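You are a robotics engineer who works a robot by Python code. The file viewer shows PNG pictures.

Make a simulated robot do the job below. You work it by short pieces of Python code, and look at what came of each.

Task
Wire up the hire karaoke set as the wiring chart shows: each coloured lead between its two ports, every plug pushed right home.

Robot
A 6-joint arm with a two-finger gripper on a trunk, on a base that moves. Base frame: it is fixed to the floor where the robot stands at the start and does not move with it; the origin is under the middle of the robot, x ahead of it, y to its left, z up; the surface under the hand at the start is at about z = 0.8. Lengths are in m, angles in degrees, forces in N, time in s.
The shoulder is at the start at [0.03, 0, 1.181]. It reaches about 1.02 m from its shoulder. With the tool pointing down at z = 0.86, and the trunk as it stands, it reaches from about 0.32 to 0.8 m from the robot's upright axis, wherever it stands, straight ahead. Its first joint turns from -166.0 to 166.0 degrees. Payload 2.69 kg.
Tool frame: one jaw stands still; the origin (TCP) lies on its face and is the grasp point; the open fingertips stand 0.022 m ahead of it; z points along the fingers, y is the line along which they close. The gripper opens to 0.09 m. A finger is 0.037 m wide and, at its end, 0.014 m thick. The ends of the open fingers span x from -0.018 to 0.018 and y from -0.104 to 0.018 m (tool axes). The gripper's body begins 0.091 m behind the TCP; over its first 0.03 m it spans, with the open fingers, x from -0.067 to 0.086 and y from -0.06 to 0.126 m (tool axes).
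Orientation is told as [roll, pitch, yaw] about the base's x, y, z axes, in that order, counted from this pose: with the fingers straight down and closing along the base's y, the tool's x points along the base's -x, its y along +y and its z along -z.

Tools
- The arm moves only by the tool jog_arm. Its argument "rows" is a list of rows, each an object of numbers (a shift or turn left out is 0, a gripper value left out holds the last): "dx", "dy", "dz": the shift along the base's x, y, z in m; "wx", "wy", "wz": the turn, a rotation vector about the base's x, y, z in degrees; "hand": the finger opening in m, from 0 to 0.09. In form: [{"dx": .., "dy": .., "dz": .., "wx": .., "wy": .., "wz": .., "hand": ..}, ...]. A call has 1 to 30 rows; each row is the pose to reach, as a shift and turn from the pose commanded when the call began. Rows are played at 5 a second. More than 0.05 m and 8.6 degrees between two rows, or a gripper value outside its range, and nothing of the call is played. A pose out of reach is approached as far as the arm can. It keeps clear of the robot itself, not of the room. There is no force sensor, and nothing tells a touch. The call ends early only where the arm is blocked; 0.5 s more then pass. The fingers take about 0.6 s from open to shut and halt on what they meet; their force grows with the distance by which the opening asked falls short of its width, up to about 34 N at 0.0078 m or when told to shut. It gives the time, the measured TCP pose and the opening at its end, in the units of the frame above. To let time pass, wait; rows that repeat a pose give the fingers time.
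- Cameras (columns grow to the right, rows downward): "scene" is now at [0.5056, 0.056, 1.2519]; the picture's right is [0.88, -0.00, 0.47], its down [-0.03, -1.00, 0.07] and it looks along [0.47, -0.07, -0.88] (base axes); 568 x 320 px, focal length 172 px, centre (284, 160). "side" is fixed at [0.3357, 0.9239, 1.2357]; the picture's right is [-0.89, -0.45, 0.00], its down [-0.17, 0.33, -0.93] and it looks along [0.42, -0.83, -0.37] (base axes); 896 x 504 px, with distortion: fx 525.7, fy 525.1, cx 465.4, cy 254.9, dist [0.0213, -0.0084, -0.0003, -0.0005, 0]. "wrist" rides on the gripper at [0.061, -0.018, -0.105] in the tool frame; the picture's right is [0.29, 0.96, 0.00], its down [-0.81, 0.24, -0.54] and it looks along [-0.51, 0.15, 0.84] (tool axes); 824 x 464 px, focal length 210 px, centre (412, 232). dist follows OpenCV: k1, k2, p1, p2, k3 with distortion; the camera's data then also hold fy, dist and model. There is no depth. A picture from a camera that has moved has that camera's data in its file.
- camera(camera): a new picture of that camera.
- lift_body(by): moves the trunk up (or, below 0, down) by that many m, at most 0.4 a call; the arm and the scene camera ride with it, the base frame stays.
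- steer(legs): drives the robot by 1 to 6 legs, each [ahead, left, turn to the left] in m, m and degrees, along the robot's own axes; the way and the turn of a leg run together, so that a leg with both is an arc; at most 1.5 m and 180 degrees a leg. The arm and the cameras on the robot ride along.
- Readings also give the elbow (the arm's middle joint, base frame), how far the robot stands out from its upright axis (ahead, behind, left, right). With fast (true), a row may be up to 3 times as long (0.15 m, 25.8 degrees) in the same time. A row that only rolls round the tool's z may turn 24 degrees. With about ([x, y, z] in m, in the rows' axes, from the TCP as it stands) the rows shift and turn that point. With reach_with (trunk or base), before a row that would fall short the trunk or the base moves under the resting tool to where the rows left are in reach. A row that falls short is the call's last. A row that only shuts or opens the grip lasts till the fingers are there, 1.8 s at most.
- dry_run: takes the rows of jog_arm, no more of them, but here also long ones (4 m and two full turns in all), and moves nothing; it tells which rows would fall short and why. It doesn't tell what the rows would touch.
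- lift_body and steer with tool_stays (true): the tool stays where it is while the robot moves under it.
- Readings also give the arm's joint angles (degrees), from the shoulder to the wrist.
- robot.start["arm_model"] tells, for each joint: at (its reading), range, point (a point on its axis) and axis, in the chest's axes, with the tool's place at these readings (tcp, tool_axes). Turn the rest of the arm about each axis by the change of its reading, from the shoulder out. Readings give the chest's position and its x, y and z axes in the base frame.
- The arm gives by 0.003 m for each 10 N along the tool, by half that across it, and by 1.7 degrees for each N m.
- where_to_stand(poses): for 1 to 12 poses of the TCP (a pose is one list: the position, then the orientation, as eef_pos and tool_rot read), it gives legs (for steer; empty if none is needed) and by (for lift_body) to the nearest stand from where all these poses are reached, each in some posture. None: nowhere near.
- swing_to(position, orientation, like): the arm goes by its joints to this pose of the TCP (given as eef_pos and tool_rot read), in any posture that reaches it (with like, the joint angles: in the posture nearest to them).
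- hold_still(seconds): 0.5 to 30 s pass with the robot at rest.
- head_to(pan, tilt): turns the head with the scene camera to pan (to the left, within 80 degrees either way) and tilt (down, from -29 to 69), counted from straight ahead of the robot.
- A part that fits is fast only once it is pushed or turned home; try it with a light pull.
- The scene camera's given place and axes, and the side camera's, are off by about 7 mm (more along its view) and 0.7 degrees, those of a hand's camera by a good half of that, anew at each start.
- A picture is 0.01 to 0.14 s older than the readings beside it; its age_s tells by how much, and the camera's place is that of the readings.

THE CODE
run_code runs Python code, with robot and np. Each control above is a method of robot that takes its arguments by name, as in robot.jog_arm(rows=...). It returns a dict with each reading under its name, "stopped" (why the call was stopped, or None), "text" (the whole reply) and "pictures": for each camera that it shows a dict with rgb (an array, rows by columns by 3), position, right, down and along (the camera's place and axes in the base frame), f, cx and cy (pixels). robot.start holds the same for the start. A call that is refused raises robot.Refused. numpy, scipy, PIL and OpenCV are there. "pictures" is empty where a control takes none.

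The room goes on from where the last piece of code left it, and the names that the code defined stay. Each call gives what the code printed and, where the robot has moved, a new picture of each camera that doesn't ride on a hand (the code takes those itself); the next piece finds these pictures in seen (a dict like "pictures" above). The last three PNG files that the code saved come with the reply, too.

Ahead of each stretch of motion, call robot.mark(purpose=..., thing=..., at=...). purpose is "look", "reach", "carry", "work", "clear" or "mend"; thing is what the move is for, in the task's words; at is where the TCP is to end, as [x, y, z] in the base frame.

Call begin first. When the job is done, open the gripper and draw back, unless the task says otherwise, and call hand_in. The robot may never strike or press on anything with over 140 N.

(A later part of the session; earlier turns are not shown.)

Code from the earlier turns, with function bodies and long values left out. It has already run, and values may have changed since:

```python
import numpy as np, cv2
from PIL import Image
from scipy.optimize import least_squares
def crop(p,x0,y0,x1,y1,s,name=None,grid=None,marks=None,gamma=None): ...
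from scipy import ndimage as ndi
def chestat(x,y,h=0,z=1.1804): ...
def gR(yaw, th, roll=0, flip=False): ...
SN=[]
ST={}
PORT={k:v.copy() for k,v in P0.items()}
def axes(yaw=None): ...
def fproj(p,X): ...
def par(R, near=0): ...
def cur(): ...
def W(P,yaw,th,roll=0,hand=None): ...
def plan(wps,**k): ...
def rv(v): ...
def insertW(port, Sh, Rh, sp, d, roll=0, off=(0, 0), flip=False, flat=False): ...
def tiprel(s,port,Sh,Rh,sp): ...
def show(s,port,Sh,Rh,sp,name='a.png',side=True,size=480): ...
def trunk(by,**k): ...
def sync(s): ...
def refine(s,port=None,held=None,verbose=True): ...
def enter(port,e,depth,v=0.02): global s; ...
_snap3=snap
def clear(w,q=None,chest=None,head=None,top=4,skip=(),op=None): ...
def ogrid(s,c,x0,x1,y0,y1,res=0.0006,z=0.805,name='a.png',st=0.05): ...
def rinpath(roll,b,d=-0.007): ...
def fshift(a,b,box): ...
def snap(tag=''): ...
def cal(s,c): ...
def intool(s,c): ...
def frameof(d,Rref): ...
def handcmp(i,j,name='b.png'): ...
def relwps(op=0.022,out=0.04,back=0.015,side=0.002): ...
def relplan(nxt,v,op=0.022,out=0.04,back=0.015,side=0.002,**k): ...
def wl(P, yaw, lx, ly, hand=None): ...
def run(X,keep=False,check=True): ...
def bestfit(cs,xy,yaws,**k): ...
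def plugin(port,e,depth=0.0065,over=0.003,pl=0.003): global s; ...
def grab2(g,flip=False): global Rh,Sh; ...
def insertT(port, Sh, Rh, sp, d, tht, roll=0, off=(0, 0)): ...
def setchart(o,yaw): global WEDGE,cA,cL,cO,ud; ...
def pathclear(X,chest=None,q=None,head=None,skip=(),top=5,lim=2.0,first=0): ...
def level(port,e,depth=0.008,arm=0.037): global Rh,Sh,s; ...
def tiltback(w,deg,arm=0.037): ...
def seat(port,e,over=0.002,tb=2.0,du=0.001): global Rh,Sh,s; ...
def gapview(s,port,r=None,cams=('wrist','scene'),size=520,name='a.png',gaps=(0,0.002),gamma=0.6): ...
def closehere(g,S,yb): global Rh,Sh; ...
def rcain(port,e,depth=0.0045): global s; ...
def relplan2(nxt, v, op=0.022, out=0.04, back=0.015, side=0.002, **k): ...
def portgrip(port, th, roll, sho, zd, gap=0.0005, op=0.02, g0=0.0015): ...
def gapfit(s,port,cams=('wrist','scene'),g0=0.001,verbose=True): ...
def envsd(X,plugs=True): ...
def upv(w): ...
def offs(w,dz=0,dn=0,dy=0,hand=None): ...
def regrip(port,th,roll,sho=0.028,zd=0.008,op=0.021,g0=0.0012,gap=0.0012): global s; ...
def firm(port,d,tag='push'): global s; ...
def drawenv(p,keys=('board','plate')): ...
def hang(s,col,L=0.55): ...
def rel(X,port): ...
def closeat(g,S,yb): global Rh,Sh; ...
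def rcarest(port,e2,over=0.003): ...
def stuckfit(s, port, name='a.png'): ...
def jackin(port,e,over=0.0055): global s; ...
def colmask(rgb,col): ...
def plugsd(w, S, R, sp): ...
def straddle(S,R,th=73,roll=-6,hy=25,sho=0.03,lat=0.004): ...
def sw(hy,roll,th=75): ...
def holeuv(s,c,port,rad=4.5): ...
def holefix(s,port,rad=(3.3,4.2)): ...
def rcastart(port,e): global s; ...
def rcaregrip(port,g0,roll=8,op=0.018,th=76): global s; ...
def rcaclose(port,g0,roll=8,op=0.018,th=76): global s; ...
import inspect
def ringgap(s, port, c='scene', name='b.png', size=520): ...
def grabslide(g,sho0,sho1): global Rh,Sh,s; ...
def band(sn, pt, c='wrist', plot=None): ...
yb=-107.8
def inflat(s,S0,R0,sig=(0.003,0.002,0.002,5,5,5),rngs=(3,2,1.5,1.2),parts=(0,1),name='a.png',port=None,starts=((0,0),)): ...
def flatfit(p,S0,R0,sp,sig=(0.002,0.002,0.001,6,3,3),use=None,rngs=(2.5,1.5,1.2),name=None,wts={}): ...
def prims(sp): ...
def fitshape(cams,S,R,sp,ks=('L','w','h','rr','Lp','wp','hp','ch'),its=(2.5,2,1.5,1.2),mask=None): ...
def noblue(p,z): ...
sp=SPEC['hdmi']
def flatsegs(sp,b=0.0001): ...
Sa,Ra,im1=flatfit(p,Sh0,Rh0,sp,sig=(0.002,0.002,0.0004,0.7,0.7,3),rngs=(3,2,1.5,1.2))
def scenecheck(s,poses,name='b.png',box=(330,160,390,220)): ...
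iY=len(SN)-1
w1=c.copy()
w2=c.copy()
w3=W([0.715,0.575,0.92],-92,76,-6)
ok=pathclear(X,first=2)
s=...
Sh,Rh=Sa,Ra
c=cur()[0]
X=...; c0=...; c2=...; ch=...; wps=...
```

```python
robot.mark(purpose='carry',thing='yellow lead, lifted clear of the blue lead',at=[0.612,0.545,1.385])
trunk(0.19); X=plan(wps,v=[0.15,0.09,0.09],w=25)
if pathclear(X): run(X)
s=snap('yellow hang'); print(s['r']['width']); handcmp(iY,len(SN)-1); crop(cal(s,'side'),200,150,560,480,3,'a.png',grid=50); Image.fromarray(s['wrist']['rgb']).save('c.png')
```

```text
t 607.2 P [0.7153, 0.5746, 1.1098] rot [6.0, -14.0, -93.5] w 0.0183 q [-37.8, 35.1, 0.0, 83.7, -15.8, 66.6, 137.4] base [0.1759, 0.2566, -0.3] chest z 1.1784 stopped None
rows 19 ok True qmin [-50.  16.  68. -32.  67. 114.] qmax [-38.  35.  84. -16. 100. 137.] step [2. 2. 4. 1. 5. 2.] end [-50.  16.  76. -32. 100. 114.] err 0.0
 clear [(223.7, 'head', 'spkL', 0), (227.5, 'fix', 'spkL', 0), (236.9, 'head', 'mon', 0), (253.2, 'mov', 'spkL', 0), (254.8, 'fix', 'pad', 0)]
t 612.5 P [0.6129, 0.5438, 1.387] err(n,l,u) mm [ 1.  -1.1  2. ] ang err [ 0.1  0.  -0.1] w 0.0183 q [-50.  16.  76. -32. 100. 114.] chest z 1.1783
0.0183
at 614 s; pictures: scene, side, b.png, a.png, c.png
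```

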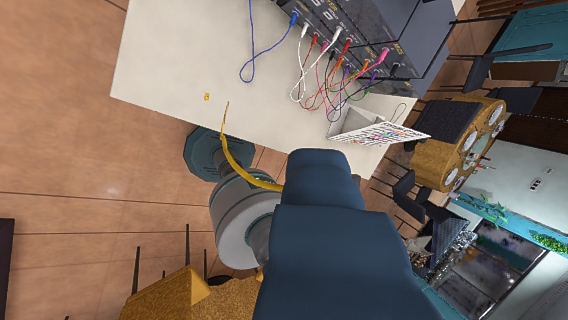

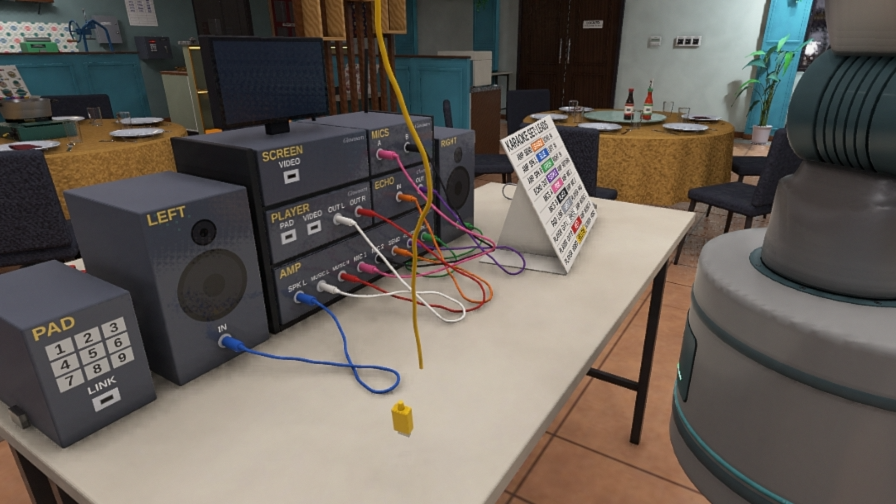

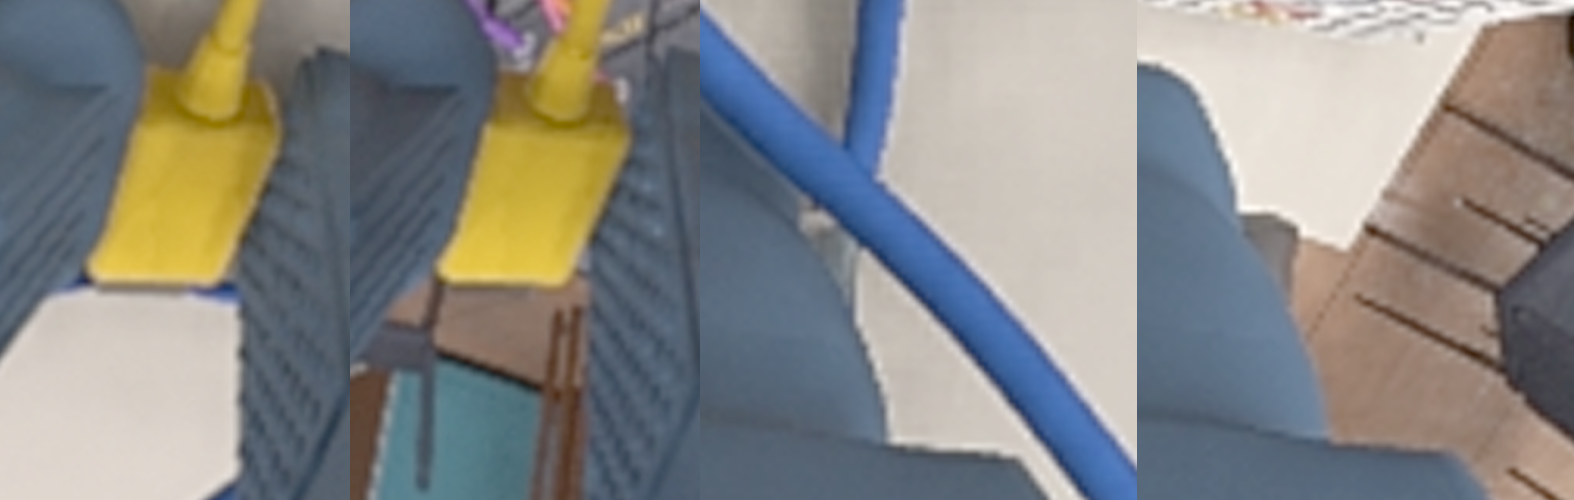

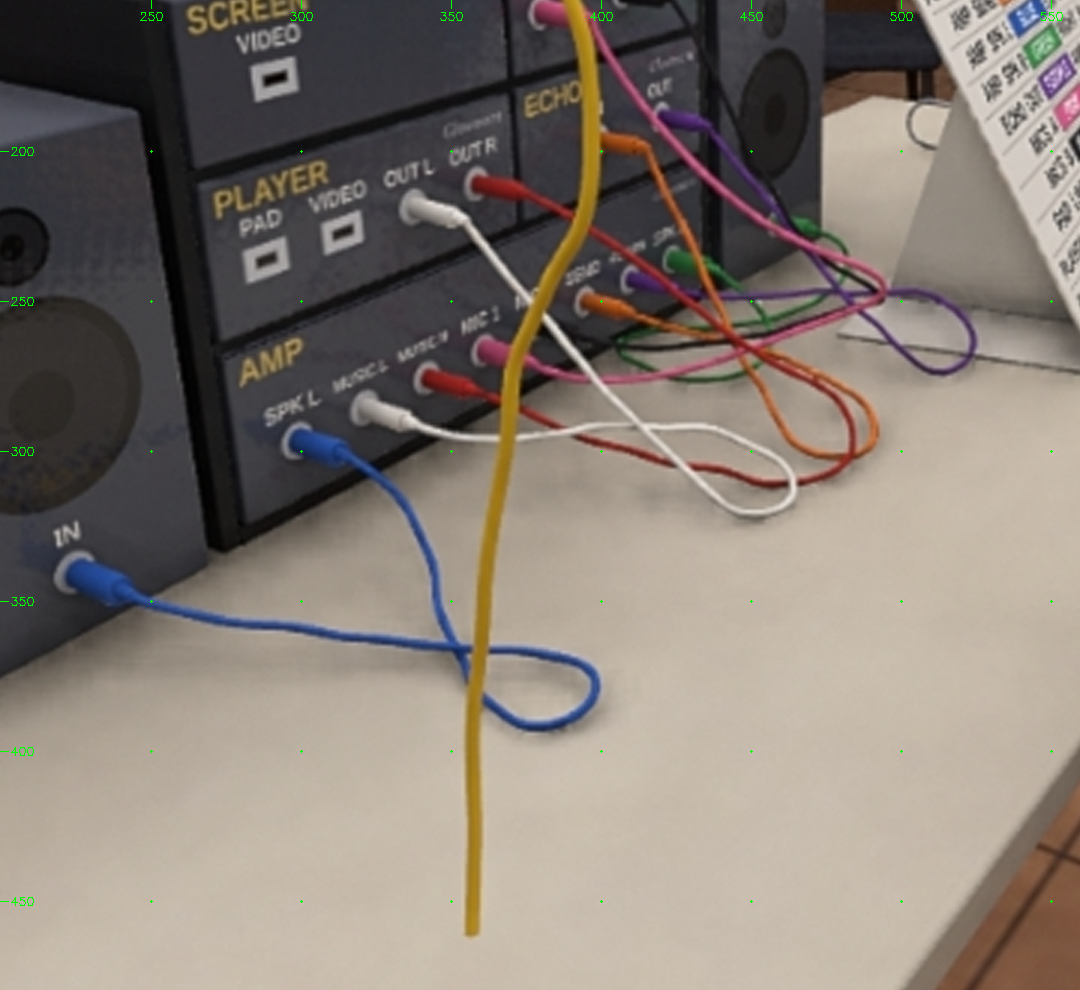

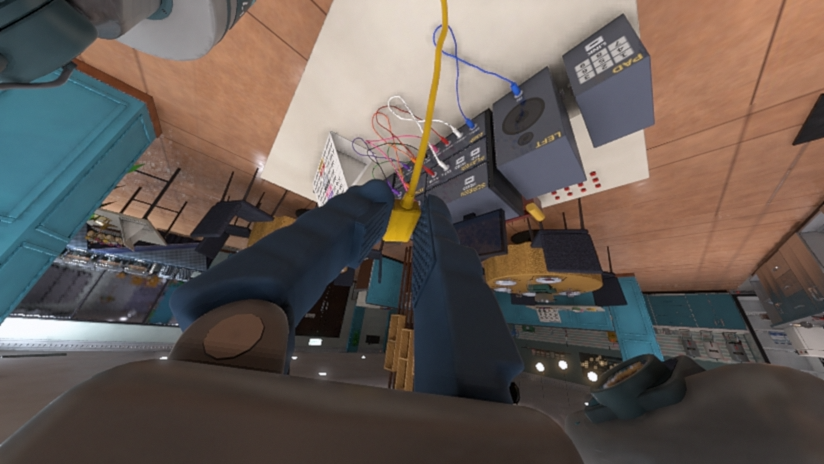

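```python
ims=[]
for k in range(4):
    r=robot.camera(camera='side'); p=r['pictures']['side']; print(r['clock'],p.get('age_s')); ims.append(crop(p,340,300,480,470,2.6))
Image.fromarray(np.hstack(ims)).save('a.png')
s=snap('yellow hang2'); crop(cal(s,'scene'),170,60,290,180,6,'b.png')
```

```text
Traceback (most recent call last):
  File "code307", line 3, in <module>
    r=robot.camera(camera='side'); p=r['pictures']['side']; print(r['clock'],p.get('age_s')); ims.append(crop(p,340,300,480,470,2.6))
                                                                  ~^^^^^^^^^
KeyError: 'clock'
at 616 s; pictures: none, as the robot has not moved
```

```python
ims=[]
for k in range(4):
    r=robot.camera(camera='side'); p=r['pictures']['side']; print(r['text'][:150]); ims.append(crop(p,340,300,480,470,2.6))
Image.fromarray(np.hstack(ims)).save('a.png')
s=snap('yellow hang2'); _=crop(cal(s,'scene'),170,60,290,180,6,'b.png')
```

```text
taken
taken
taken
taken
at 621 s; pictures: a.png, b.png
```

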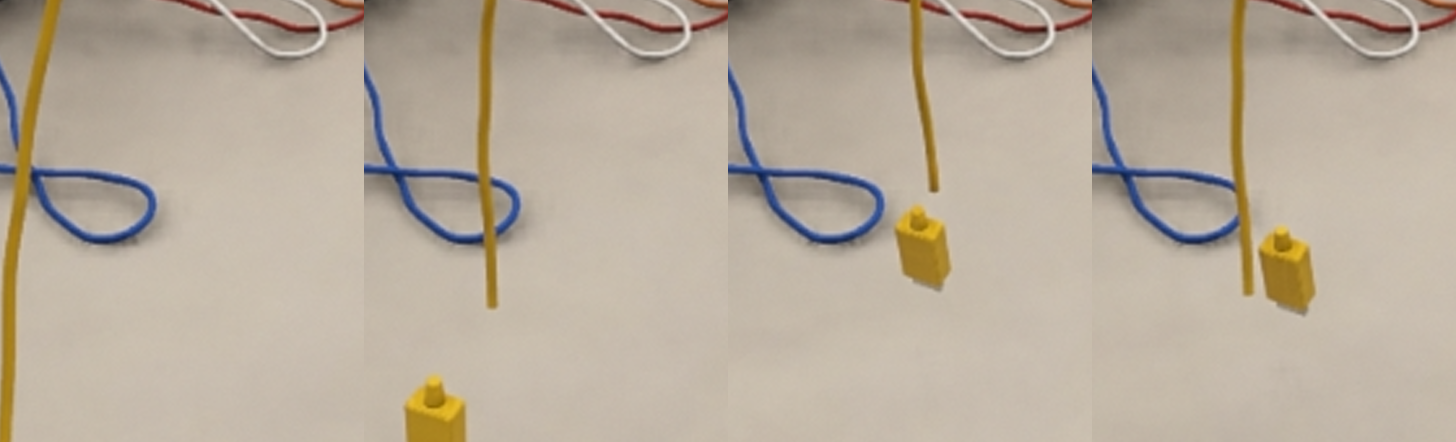

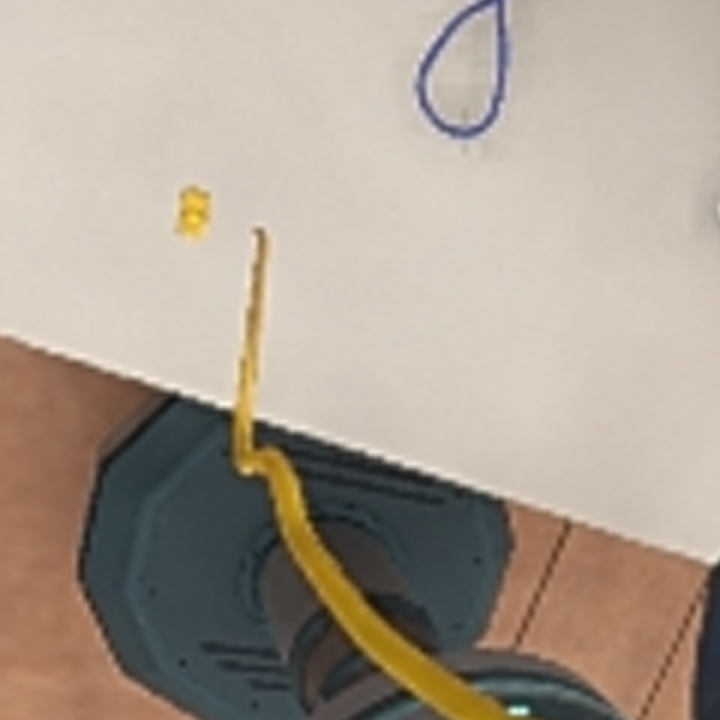

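```python
port='PVID'
wi=insertW(port,Sh,Rh,sp,-0.006,flat=True); wp=insertW(port,Sh,Rh,sp,-0.05,flat=True); wp[2]+=0.003
print(wi.round(3),clear(insertW(port,Sh,Rh,sp,sp['Lp'],flat=True),op=0.019))
wps=[W([0.613,0.535,1.335],-68,58,-3),W([0.614,0.46,1.30],-72,62,-2),W([0.622,0.325,1.22],-70,68,0),W([0.655,0.235,1.12],-55,72,-2),W([0.745,0.245,1.035],-28,75,-8),wp,wi]
X=plan(wps,v=[0.035,0.12,0.17,0.18,0.18,0.16,0.07],w=35); print(pathclear(X),len(X))
X1=plan(wps[:4],v=[0.035,0.12,0.17,0.18],w=35); print(len(X1))
```

```text
[  0.887   0.308   0.975  -4.674  76.059 -14.278     nan] [(3.4, 'teal', 'stack'), (3.7, 'fix', 'stack'), (6.5, 'mov', 'stack'), (12.8, 'mov', 'OUTL')]
rows 33 ok True qmin [-50.   4.  76. -32.  22. -14.] qmax [  1.  47. 123.  26. 100. 118.] step [ 4.  4.  5.  9.  7. 15.] end [  0.  47.  87.  24.  34. -12.] err 0.0
 clear [(19.3, 'teal', 'stack', 32), (19.6, 'fix', 'stack', 32), (22.8, 'mov', 'stack', 32), (23.0, 'mov', 'OUTL', 32), (35.2, 'head', 'stack', 32)]
True 33
22
at 621 s; pictures: none, as the robot has not moved
```

```python
robot.mark(purpose='carry',thing='first plug of the yellow lead to PLAYER VIDEO',at=[float(v) for v in wi[:3]])
run(X1); s=snap('yellow laid'); print(s['r']['width']); ogrid(s,'side',0.45,0.95,0.1,0.75,res=0.0008,z=0.805,name='a.png'); Image.fromarray(s['wrist']['rgb']).save('c.png')
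```

```text
t 626.5 P [0.6541, 0.2321, 1.119] err(n,l,u) mm [-0.6 -3.  -1. ] ang err [-0.2 -0.   0.3] w 0.0183 q [ -5.   9. 124. -24.  38.  78.] chest z 1.1773
0.0183
at 627 s; pictures: scene, side, a.png, c.png
```

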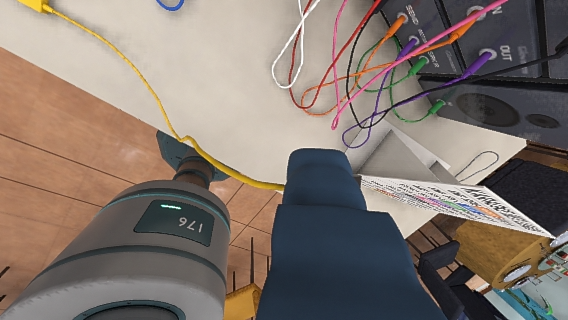

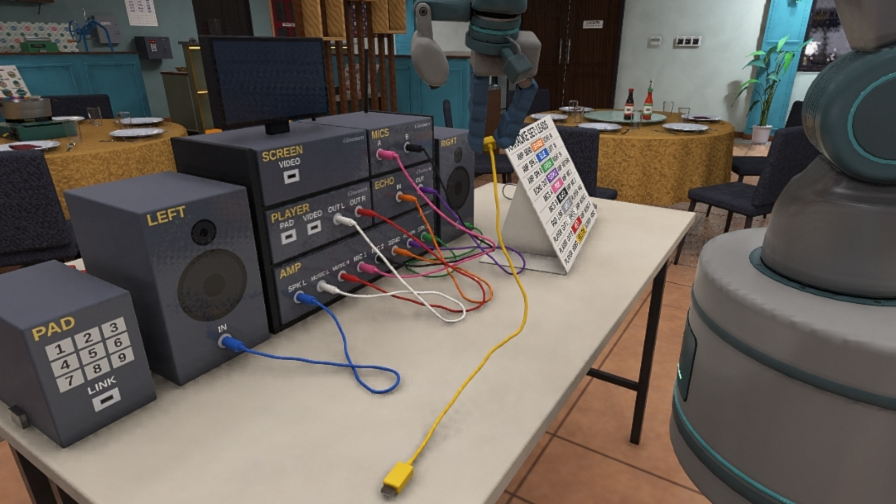

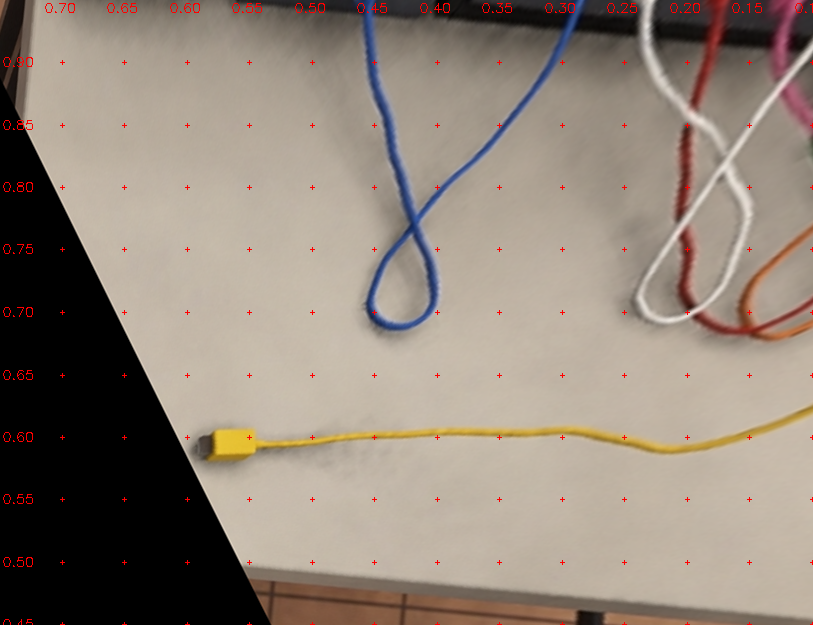

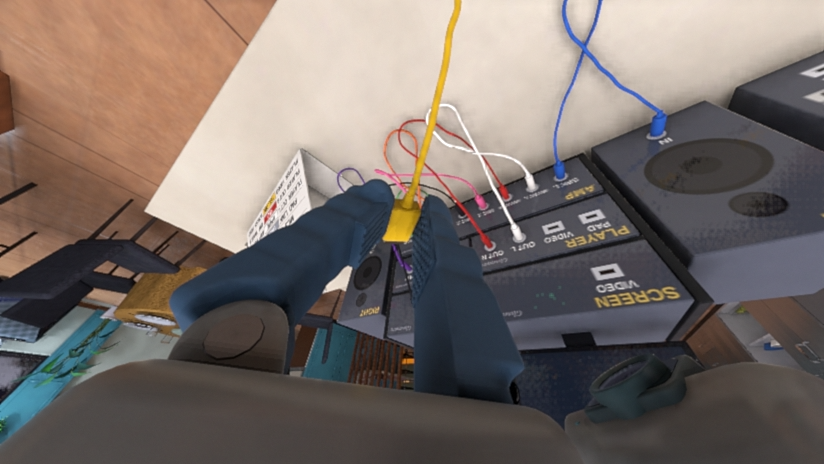

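```python
wi=insertW(port,Sh,Rh,sp,-0.007,flat=True)
X=plan([wps[4],wp,wi],v=[0.18,0.16,0.07],w=35)
if pathclear(X): run(X)
s=snap('PVID pre'); refine(s,port,(Sh,Rh,sp)); e=tiprel(s,port,Sh,Rh,sp); show(s,port,Sh,Rh,sp,side=False,size=600); handcmp(iY,len(SN)-1)
```

```text
rows 14 ok True qmin [ -5.   9.  87. -24.  22. -14.] qmax [  1.  47. 124.  26.  38.  78.] step [ 1.  4.  5.  9.  5. 15.] end [  0.  47.  87.  24.  33. -12.] err 0.0
 clear [(20.3, 'teal', 'stack', 13), (20.6, 'fix', 'stack', 13), (23.0, 'mov', 'OUTL', 13), (23.8, 'mov', 'stack', 13), (36.2, 'head', 'stack', 13)]
t 629.6 P [0.8859, 0.3109, 0.9734] err(n,l,u) mm [-0.6  3.2 -1.3] ang err [-0.1  0.3 -0.3] w 0.0183 q [ -0.  46.  88.  24.  33. -12.] chest z 1.1787
 rings wPVID:20/0.09 sPPAD:42/0.21 sPVID:18/0.05 e [-0.2  0.4 -1.1] [-0.02  0.01  0.02] dport [ 0.44  0.45 -0.37]
 tip rel. port (in,left,up) mm [-8.58  2.78 -1.34] axis yaw,pitch,roll [-0.  -0.2  0.3]
at 630 s; pictures: scene, side, a.png, b.png
```

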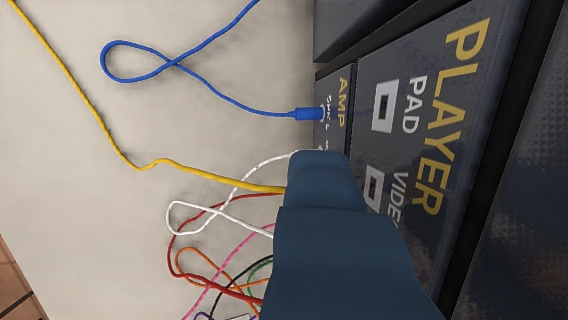

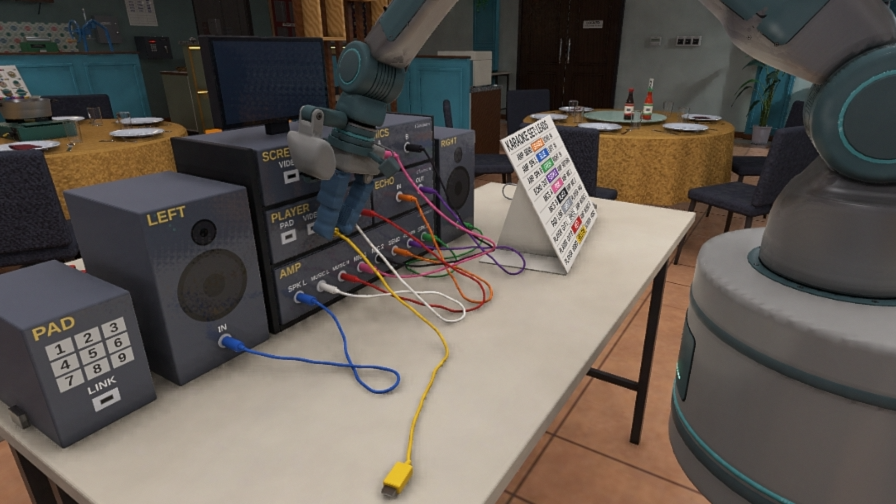

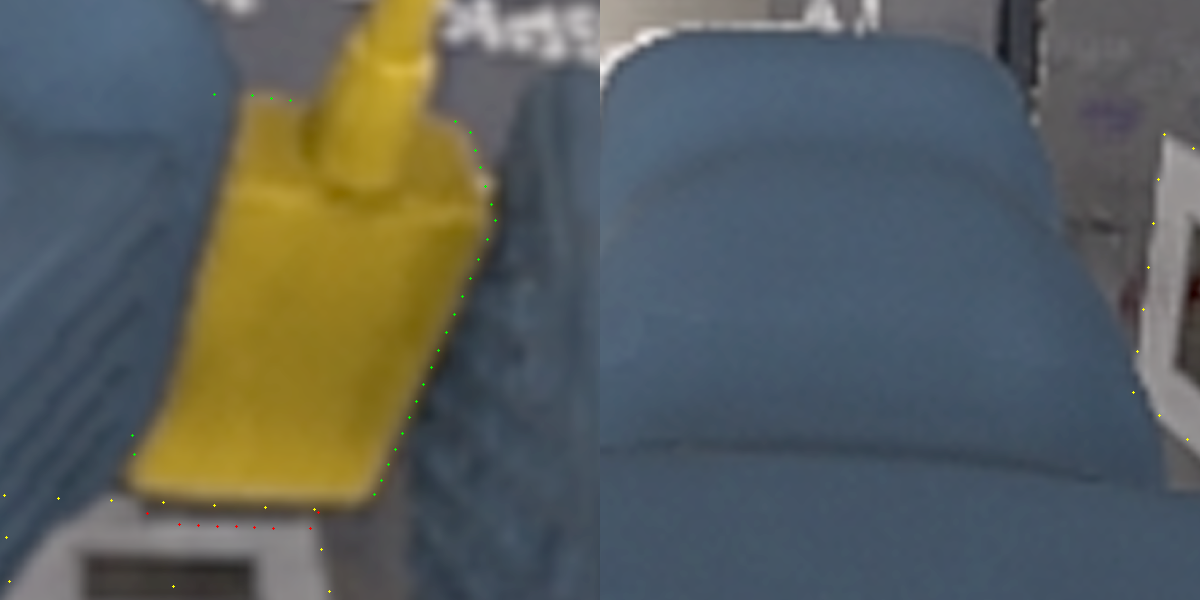

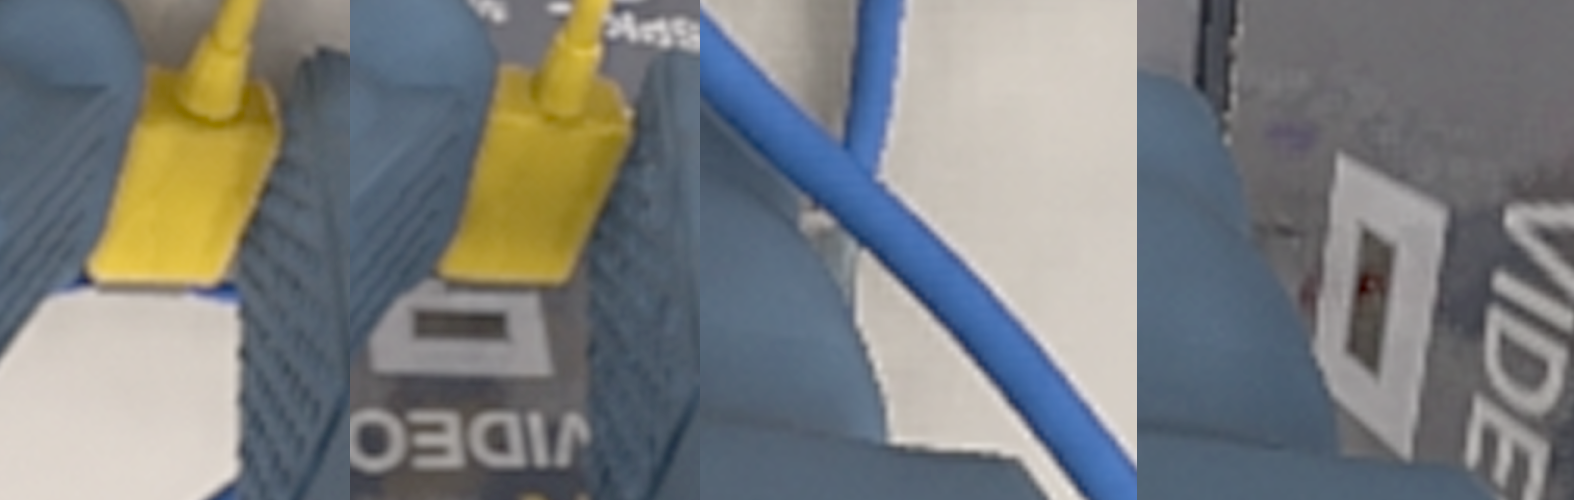

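```python
def edgeobs(p,a,b,rng,sign=None,step=1.0,chan=None,minG=4):
    # edge points near the projected segment a-b; sign +1: brighter on the normal's side
    img=p.setdefault('f32',p['rgb'].astype(np.float32)); g_=img.mean(2) if chan is None else img@np.array(chan,np.float32)
    qa,qb=fproj(p,a),fproj(p,b); ln=np.linalg.norm(qb-qa); tg=(qb-qa)/ln; nn=np.array([-tg[1],tg[0]]); ts=np.arange(-rng-1.5,rng+1.51,0.1); out=[]
    for f in np.linspace(0,1,max(int(ln/step)+1,2)):
        q=qa*(1-f)+qb*f; xy=q+ts[:,None]*nn; v=ndi.map_coordinates(g_,[xy[:,1],xy[:,0]],order=3,mode='nearest'); d=ndi.gaussian_filter1d(v,3,order=1)*10
        g=np.abs(d) if sign is None else d*sign; gg=g.copy(); gg[abs(ts)>rng]=-1; i=gg.argmax()
        if g[i]>minG and abs(ts[i])<rng-0.05: out.append((f,q+ts[i]*nn,nn,g[i]))
    return out
def slotfit(s,port,name='b.png',size0=(0.0076,0.0028)):
    n,l,u=axes(); x=np.r_[0,0,0,0,size0[0]*1e3,size0[1]*1e3]; cams=[cal(s,c) for c in('wrist','scene')]
    def cor(x):
        C=PORT[port]+(n*x[0]+l*x[1]+u*x[2])*1e-3; a=np.radians(x[3]); l2=l*np.cos(a)+u*np.sin(a); u2=u*np.cos(a)-l*np.sin(a)
        return np.array([C+(l2*i*x[4]+u2*j*x[5])*1e-3 for i,j in((-1,-1),(1,-1),(1,1),(-1,1))])
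    for rng in (2.0,1.2,0.9):
        K=cor(x); ob=[]
        for ci,p in enumerate(cams):
            cen=fproj(p,K.mean(0))
            for k in range(4):
                a,b=K[k],K[(k+1)%4]; m=0.001/np.linalg.norm(b-a); a2,b2=a+(b-a)*m,b-(b-a)*m; qa,qb=fproj(p,a2),fproj(p,b2); tg=qb-qa; sg=np.sign(np.array([-tg[1],tg[0]])@((qa+qb)/2-cen))
                for f,q,nn,g in edgeobs(p,a2,b2,rng,sg,minG=10): ob.append((ci,k,m+f*(1-2*m),q,nn*sg))
        def f(z):
            K=cor(z[:6]); return np.r_[z[:3]/2,z[3]/1,z[6:]/0.1,[((fproj(cams[ci],K[k]*(1-t)+K[(k+1)%4]*t)-q)@nn+z[6+ci])/0.2 for ci,k,t,q,nn in ob]]
        so=least_squares(f,np.r_[x,0,0],loss='soft_l1'); x=so.x[:6]
    print(' slot rel (in,left,up) mm',x[:3].round(2),'roll %.1f'%x[3],'half size',x[4:].round(2),'n',[[sum(1 for o in ob if o[0]==ci and o[1]==k) for k in range(4)] for ci in(0,1)],'res %.2f'%(np.median(abs(so.fun[6:]))*0.2))
    ims=[]; K=cor(x)
    for ci,p in enumerate(cams):
        c=fproj(p,K.mean(0)); x0,y0=int(c[0])-24,int(c[1])-24; im=np.ascontiguousarray(crop(p,x0,y0,x0+48,y0+48,11,gamma=0.8)); T=lambda q:((q-[x0,y0]+0.5)*11-0.5).round().astype(np.int32)
        cv2.polylines(im,[T(fproj(p,K))],True,(0,255,0),1)
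        for o in ob:
            if o[0]==ci: cv2.circle(im,tuple(int(v) for v in T(o[3])),1,(255,0,0),-1)
        ims.append(im)
    if name: Image.fromarray(np.hstack(ims)).save(name)
    return K.mean(0),x
C_,xs=slotfit(s,port)
sl=[x for x in SN if x.get('tag')=='yellow1 lifted'][-1]
def bladeview(sn,S_,R2_,size=14):
    ims=[]
    for c,box in (('wrist',(376,226,416,254)),('scene',(340,164,380,192))):
        ps=intool(sn,c); im=np.ascontiguousarray(crop(ps,*box,size,gamma=0.8))
        for pr in prims(sp)[:2]:
            uv=fproj(ps,S_+pr@R2_.T); hl=cv2.convexHull(((uv-box[:2]+0.5)*size-0.5).round().astype(np.int32)); cv2.polylines(im,[hl],True,(0,255,0),1)
        ims.append(im)
    return np.hstack(ims)
sh2=[x for x in SN if x.get('tag')=='yellow laid'][-1]
Image.fromarray(np.vstack([bladeview(x,Sh,Rh) for x in (sl,sh2,s)])).save('a.png')
```

```text
slot rel (in,left,up) mm [-0.04 -0.32 -0.41] roll -0.1 half size [7.73 2.97] n [[17, 4, 17, 5], [18, 5, 19, 5]] res 0.06
at 630 s; pictures: b.png, a.png
```

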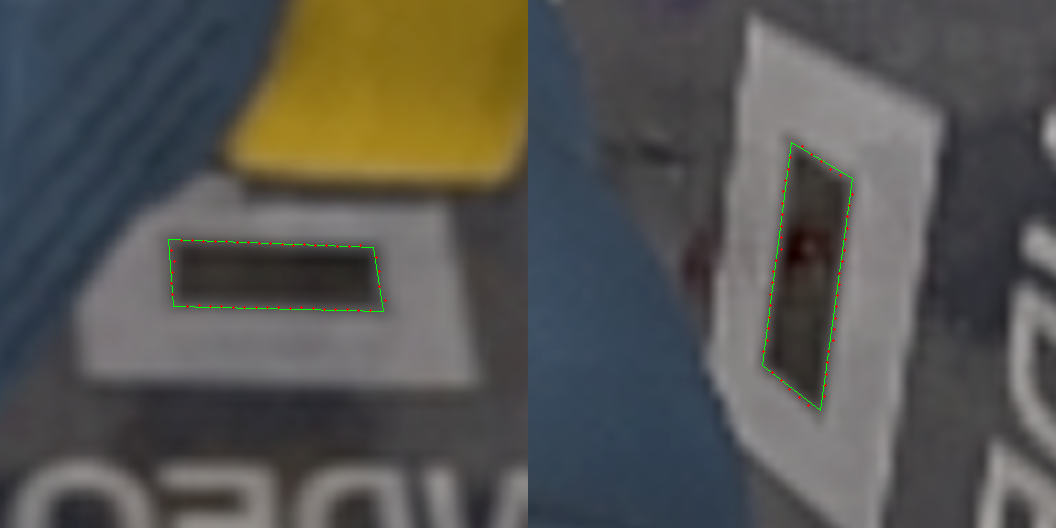

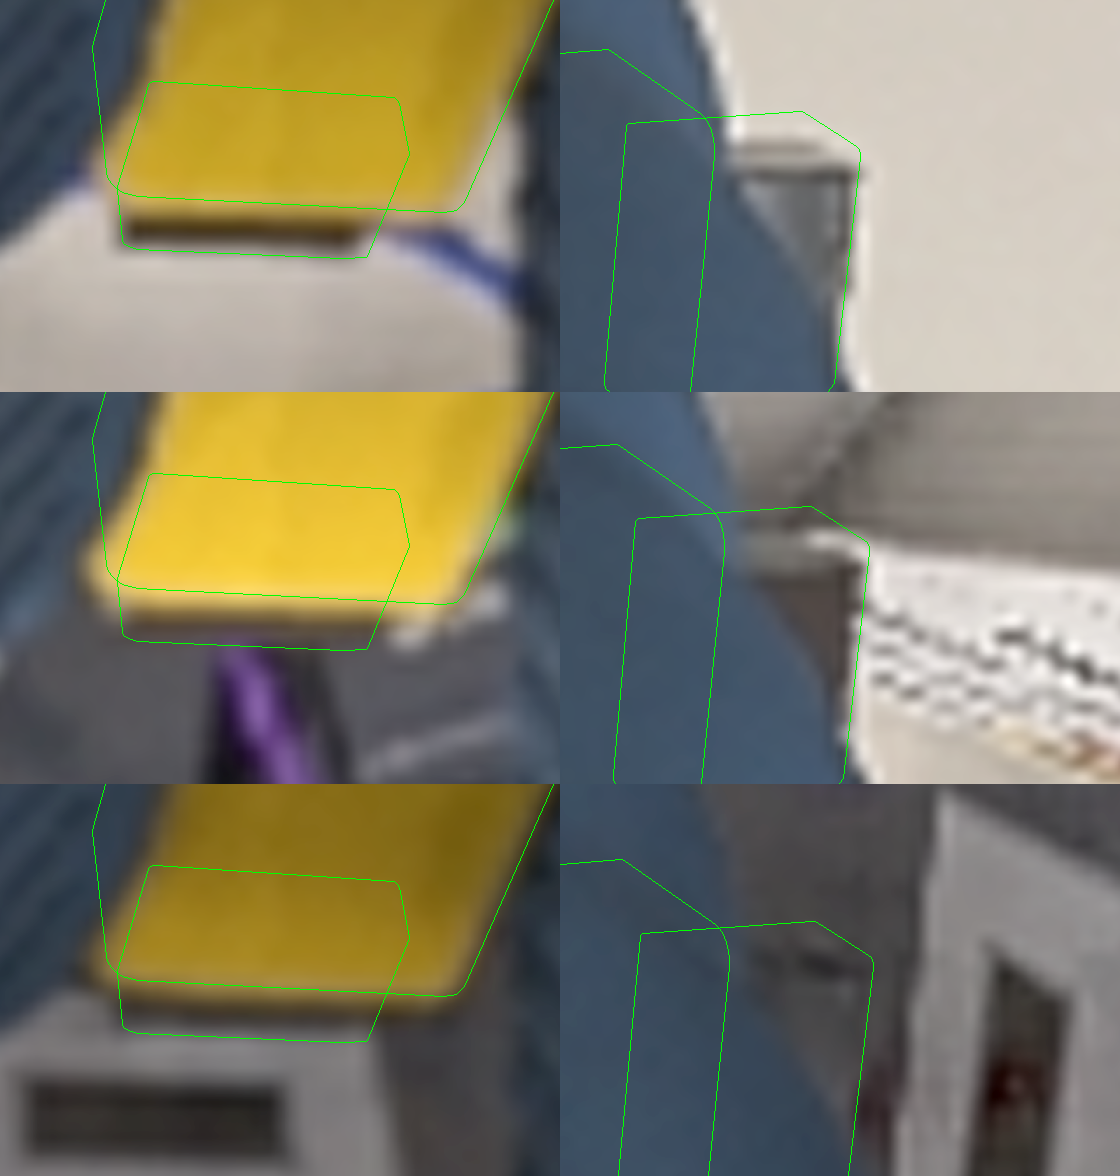

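```python
def bladefit(sn,S0,R0,sig=(0.002,0.002,0.002,1.5,2,1.5),verbose=True,scene=True,rngs=(2.5,1.5,1.0)):
    L,w,h,Lp,wp,hp,rr,ch=[sp[k] for k in('L','w','h','Lp','wp','hp','rr','ch')]; A=np.array; pw_,ps_=intool(sn,'wrist'),intool(sn,'scene'); YEL=(0.5,0.5,-1)
    segs=[('tip',pw_,A([Lp,-wp+0.002,hp-ch]),A([Lp,wp-0.002,hp-ch]),None,-1,0.2),
          ('front',pw_,A([0,-w+0.003,h]),A([0,w-0.003,h]),YEL,1,0.5),
          ('left',pw_,A([-L+0.003,w,h-0.7*rr]),A([-0.002,w,h-0.7*rr]),YEL,-1,0.4),
          ('bot',pw_,A([-L,-w+0.003,-h]),A([-L,-0.005,-h]),YEL,-1,0.5),('bot',pw_,A([-L,0.006,-h]),A([-L,w-0.002,-h]),YEL,-1,0.5)]
    if scene: segs+=[('stip',ps_,A([Lp,0.001,hp-ch]),A([Lp,wp-0.0012,hp-ch]),None,-1,0.25),('sside',ps_,A([Lp-0.0062,wp,-hp+0.0002]),A([Lp-0.002,wp,-hp+0.0002]),None,-1,0.3)]
    x=np.zeros(6); sg=np.r_[sig[:3],np.radians(sig[3:])]; pose=lambda x:(S0+R0@x[:3],R0@rv(x[3:6]))
    for rng in rngs:
        S,R=pose(x); ob=[]
        for k,p,a,b,chan,sn_,bs in segs:
            qa,qb=fproj(p,S+R@a),fproj(p,S+R@b); tg=qb-qa; nn=np.array([-tg[1],tg[0]]); cen=fproj(p,S+R@(A([Lp/2,0,0]) if k[0] in'st' else A([-L/2,0,0]))); o=np.sign(nn@((qa+qb)/2-cen))
            for f,q,n_,g in edgeobs(p,S+R@a,S+R@b,rng,(-o if chan else o),chan=chan,minG=5): ob.append((k,p,a*(1-f)+b*f,q,n_*o,bs))
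        ks=sorted(set(o[0] for o in ob)); bsd=np.array([[o[5] for o in ob if o[0]==k][0] for k in ks])
        def f(z):
            S,R=pose(z[:6]); return np.r_[z[:6]/sg,z[6:]/bsd,[((fproj(p,S+R@M)-q)@n_+z[6+ks.index(k)]+(0.25 if k in('front','left','bot') else 0))/0.25 for k,p,M,q,n_,bs in ob]]
        so=least_squares(f,np.r_[x,np.zeros(len(ks))],loss='soft_l1',x_scale=np.r_[sg,bsd]); x=so.x[:6]
    S,R=pose(x); C=np.sqrt(np.diag(np.linalg.pinv(so.jac.T@so.jac)))
    if verbose: print(' blade d',(x[:3]*1000).round(2),np.degrees(x[3:]).round(1),'sig',(C[:3]*1000).round(2),{k:(sum(o[0]==k for o in ob),round(float(b),2)) for k,b in zip(ks,so.x[6:])},'tip',((S+R[:,0]*Lp)*1000).round(2),par(R.T).round(1))
    return S,R
S_l,R_l=bladefit(sl,Sa,Ra)
sh1=[x for x in SN if x.get('tag')=='yellow hang2'][-1]
S_h,R_h=bladefit(sh1,S_l,R_l)
Image.fromarray(np.vstack([bladeview(x,S_l,R_l) for x in (sl,sh1,s)])).save('a.png')
```

```text
blade d [ 0.18 -1.35  0.25] [-2.1  3.2  0.1] sig [0.44 0.28 0.47] {'bot': (3, -0.08), 'front': (18, -0.17), 'left': (25, 0.38), 'sside': (5, -0.17), 'stip': (7, 0.16), 'tip': (13, -0.21)} tip [-30.56 -11.91  24.6 ] [  1.5  72.7 -16.3]
 blade d [-0.19  0.08 -0.04] [ 0.9 -0.8 -0.1] sig [0.48 0.28 0.5 ] {'bot': (2, -0.02), 'front': (18, 0.13), 'left': (25, 0.44), 'sside': (6, -0.13), 'stip': (7, 0.13), 'tip': (13, -0.3)} tip [-30.4  -11.81  24.47] [  1.4  73.5 -15.5]
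at 630 s; pictures: a.png
```

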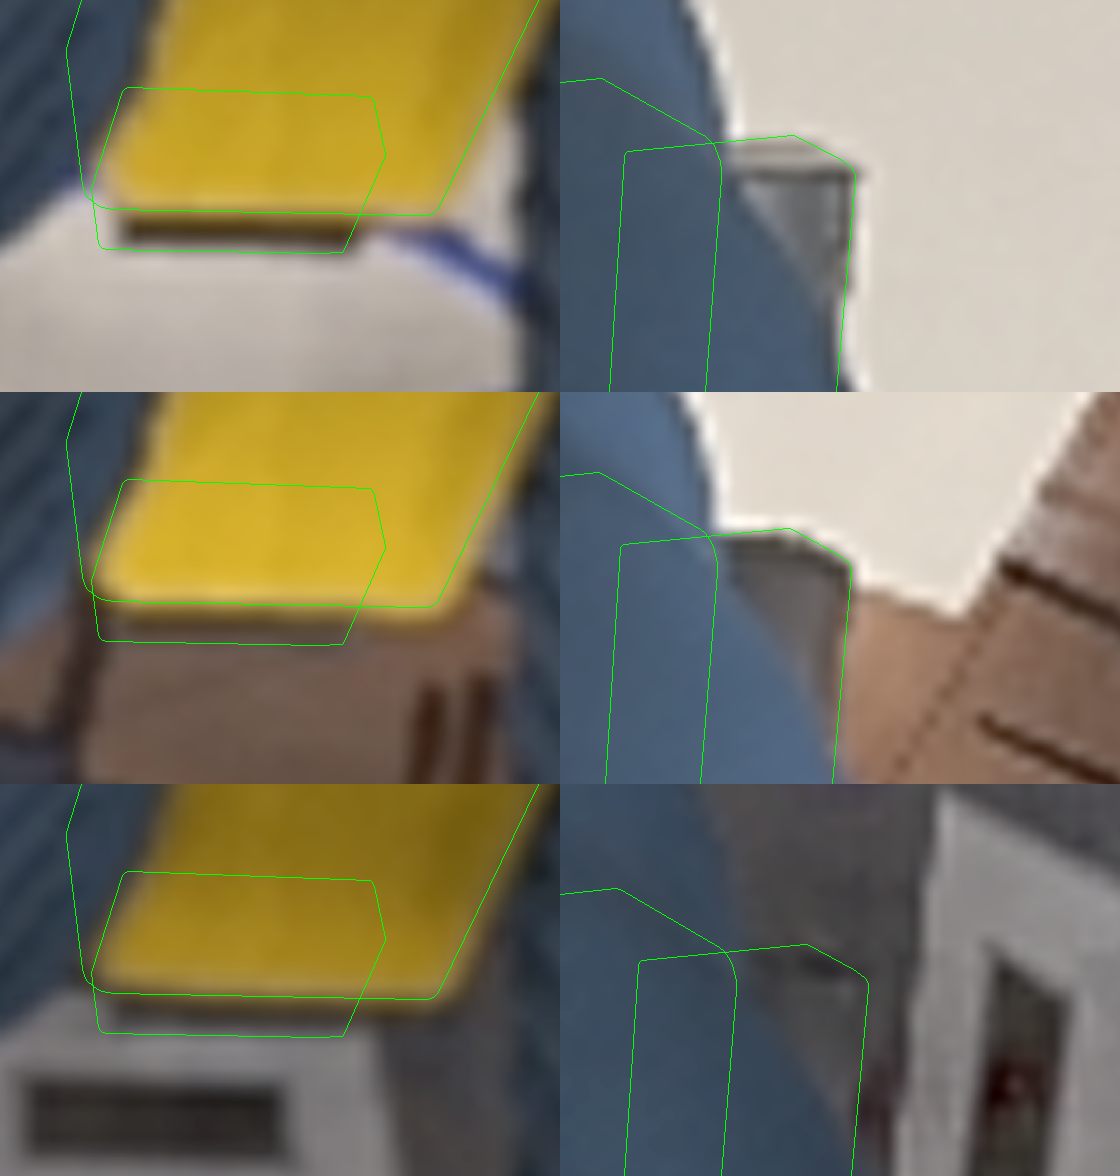

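```python
def bladefit(sn,S0,R0,sig=(0.002,0.002,0.002,1.5,2,1.5),verbose=True,scene=True,ends=True,rngs=(2.5,1.5,1.0)):
    L,w,h,Lp,wp,hp,rr,ch=[sp[k] for k in('L','w','h','Lp','wp','hp','rr','ch')]; A=np.array; pw_,ps_=intool(sn,'wrist'),intool(sn,'scene'); YEL=(0.5,0.5,-1)
    segs=[('tip',pw_,A([Lp,-wp+0.002,hp-ch]),A([Lp,wp-0.002,hp-ch]),None,-1,0.25),
          ('front',pw_,A([0,-w+0.003,h]),A([0,w-0.003,h]),YEL,1,0.5),
          ('wide',pw_,A([-0.0045,w,h-0.7*rr]),A([-0.0015,w,h-0.7*rr]),YEL,-1,0.7),('wide',pw_,A([-0.003,-w,h-rr]),A([-0.001,-w,h-rr]),YEL,-1,0.7),
          ('left',pw_,A([-L+0.003,w,h-0.7*rr]),A([-0.006,w,h-0.7*rr]),YEL,-1,0.8),
          ('bot',pw_,A([-L,-w+0.003,-h]),A([-L,-0.005,-h]),YEL,-1,0.5),('bot',pw_,A([-L,0.006,-h]),A([-L,w-0.002,-h]),YEL,-1,0.5)]
    if ends: segs+=[('tends',pw_,A([Lp-0.0026,y,hp]),A([Lp-0.002,y,hp]),None,-1,0.5) for y in(-wp,wp,-wp,wp,-wp,wp)]
    if scene: segs+=[('stip',ps_,A([Lp,0.001,hp-ch]),A([Lp,wp-0.0012,hp-ch]),None,-1,0.25),('sside',ps_,A([Lp-0.0055,wp,-hp+0.0002]),A([Lp-0.002,wp,-hp+0.0002]),None,-1,0.4)]
    x=np.zeros(6); sg=np.r_[sig[:3],np.radians(sig[3:])]; pose=lambda x:(S0+R0@x[:3],R0@rv(x[3:6]))
    for rng in rngs:
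        S,R=pose(x); ob=[]
        for k,p,a,b,chan,sn_,bs in segs:
            qa,qb=fproj(p,S+R@a),fproj(p,S+R@b); tg=qb-qa; nn=np.array([-tg[1],tg[0]]); cen=fproj(p,S+R@(A([Lp/2,0,0]) if k[0] in'st' else A([-L/2,0,0]))); o=np.sign(nn@((qa+qb)/2-cen))
            for f,q,n_,g in edgeobs(p,S+R@a,S+R@b,rng,(-o if chan else o),chan=chan,minG=5): ob.append((k,p,a*(1-f)+b*f,q,n_*o,bs))
        ks=sorted(set(o[0] for o in ob)); bsd=np.array([[o[5] for o in ob if o[0]==k][0] for k in ks])
        def f(z):
            S,R=pose(z[:6]); return np.r_[z[:6]/sg,z[6:]/bsd,[((fproj(p,S+R@M)-q)@n_+z[6+ks.index(k)]+(0.25 if k in('front','left','bot','wide') else 0))/0.25 for k,p,M,q,n_,bs in ob]]
        so=least_squares(f,np.r_[x,np.zeros(len(ks))],loss='soft_l1',x_scale=np.r_[sg,bsd]); x=so.x[:6]
    S,R=pose(x); C=np.sqrt(np.diag(np.linalg.pinv(so.jac.T@so.jac)))
    if verbose: print(' blade d',(x[:3]*1000).round(2),np.degrees(x[3:]).round(1),'sig',(C[:3]*1000).round(2),{k:(sum(o[0]==k for o in ob),round(float(b),2)) for k,b in zip(ks,so.x[6:])},'tip',((S+R[:,0]*Lp)*1000).round(2),par(R.T).round(1))
    return S,R
print('first tip',((Sa+Ra[:,0]*sp['Lp'])*1000).round(2))
S_l,R_l=bladefit(sl,Sa,Ra,sig=(0.002,0.002,0.002,1.0,1.0,1.0))
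_=bladefit(sl,Sa,Ra,sig=(0.002,0.002,0.0004,1.0,1.0,1.0))
_=bladefit(SN[iY],Sa,Ra,sig=(0.002,0.002,0.0004,1.0,1.0,1.0),scene=False,ends=False)
Image.fromarray(np.vstack([bladeview(x,S_l,R_l) for x in (sl,sh1,s)])).save('a.png')
print([ (x.get('tag'),np.round(x['head'],2)) for x in SN[-6:]]); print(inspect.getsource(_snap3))
```

```text
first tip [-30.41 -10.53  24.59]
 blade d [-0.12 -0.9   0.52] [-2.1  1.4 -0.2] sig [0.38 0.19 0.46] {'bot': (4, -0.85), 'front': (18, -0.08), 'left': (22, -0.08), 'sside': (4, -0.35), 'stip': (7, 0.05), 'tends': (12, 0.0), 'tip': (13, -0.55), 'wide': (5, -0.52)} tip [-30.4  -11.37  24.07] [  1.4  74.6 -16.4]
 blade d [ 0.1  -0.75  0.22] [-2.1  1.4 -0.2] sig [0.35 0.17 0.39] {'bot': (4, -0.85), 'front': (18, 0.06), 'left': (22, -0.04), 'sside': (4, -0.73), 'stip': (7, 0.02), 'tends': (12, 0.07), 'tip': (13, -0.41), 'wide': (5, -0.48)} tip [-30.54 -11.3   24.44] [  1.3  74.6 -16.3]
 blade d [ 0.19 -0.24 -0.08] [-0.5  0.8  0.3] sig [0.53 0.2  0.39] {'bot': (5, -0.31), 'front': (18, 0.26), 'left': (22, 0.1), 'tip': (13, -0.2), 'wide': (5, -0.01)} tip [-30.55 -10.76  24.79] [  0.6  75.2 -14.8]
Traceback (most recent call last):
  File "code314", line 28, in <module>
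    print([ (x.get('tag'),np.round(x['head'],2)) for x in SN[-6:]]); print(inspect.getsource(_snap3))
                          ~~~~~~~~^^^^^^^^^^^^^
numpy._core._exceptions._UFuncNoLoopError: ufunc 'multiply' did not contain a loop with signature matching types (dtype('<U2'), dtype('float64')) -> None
at 630 s; pictures: a.png
```

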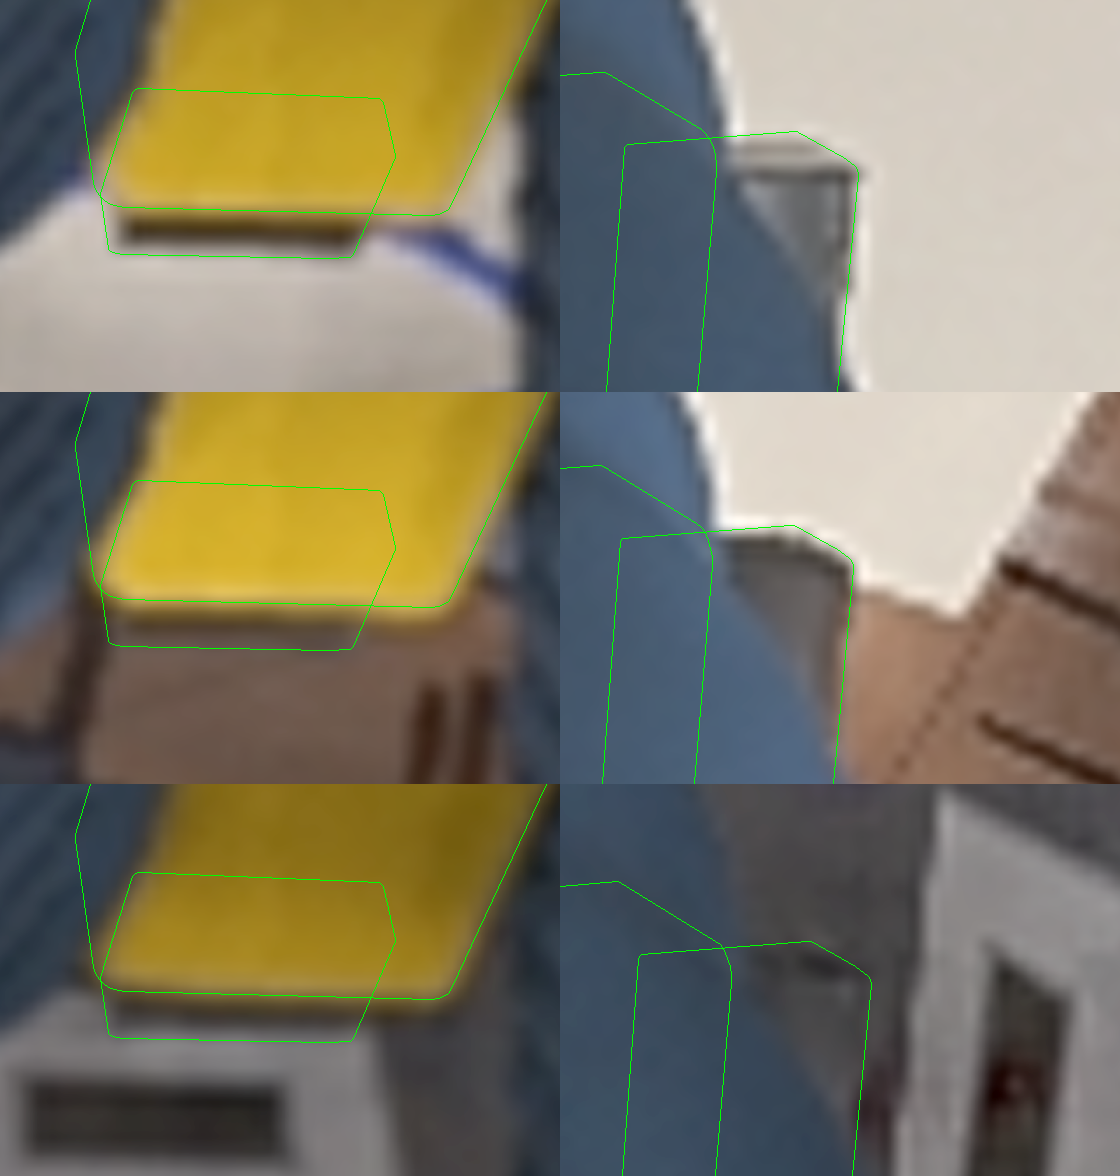

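```python
PORT[port]=C_
Rh=gR(1.0,75.0,-15.2).T; Sh=np.array([-0.03035,-0.0110,0.0247])-Rh[:,0]*sp['Lp']
e=tiprel(s,port,Sh,Rh,sp)
robot.mark(purpose='work',thing='yellow plug into PLAYER VIDEO',at=[float(v) for v in cur()[0][:3]+axes()[0]*(sp['Lp']-e[0])])
i0=len(SN)-1; e2=enter(port,e,0.0055,v=0.015); show(s,port,Sh,Rh,sp,side=False,size=600); handcmp(i0,len(SN)-1)
```

```text
tip rel. port (in,left,up) mm [-8.57  2.67 -1.16] axis yaw,pitch,roll [ 0.  -1.2 -0.7]
t 631.3 P [0.8971, 0.3068, 0.9744] err(n,l,u) mm [-2.5 -0.4 -0.2] ang err [ 0.1  0.3 -0. ] w 0.0183 q [  0.  47.  85.  23.  35. -12.] chest z 1.1787
 tip rel. port (in,left,up) mm [ 2.93  0.16 -1.13] axis yaw,pitch,roll [ 0.1 -1.6 -0.6]
at 631 s; pictures: scene, side, a.png, b.png
```

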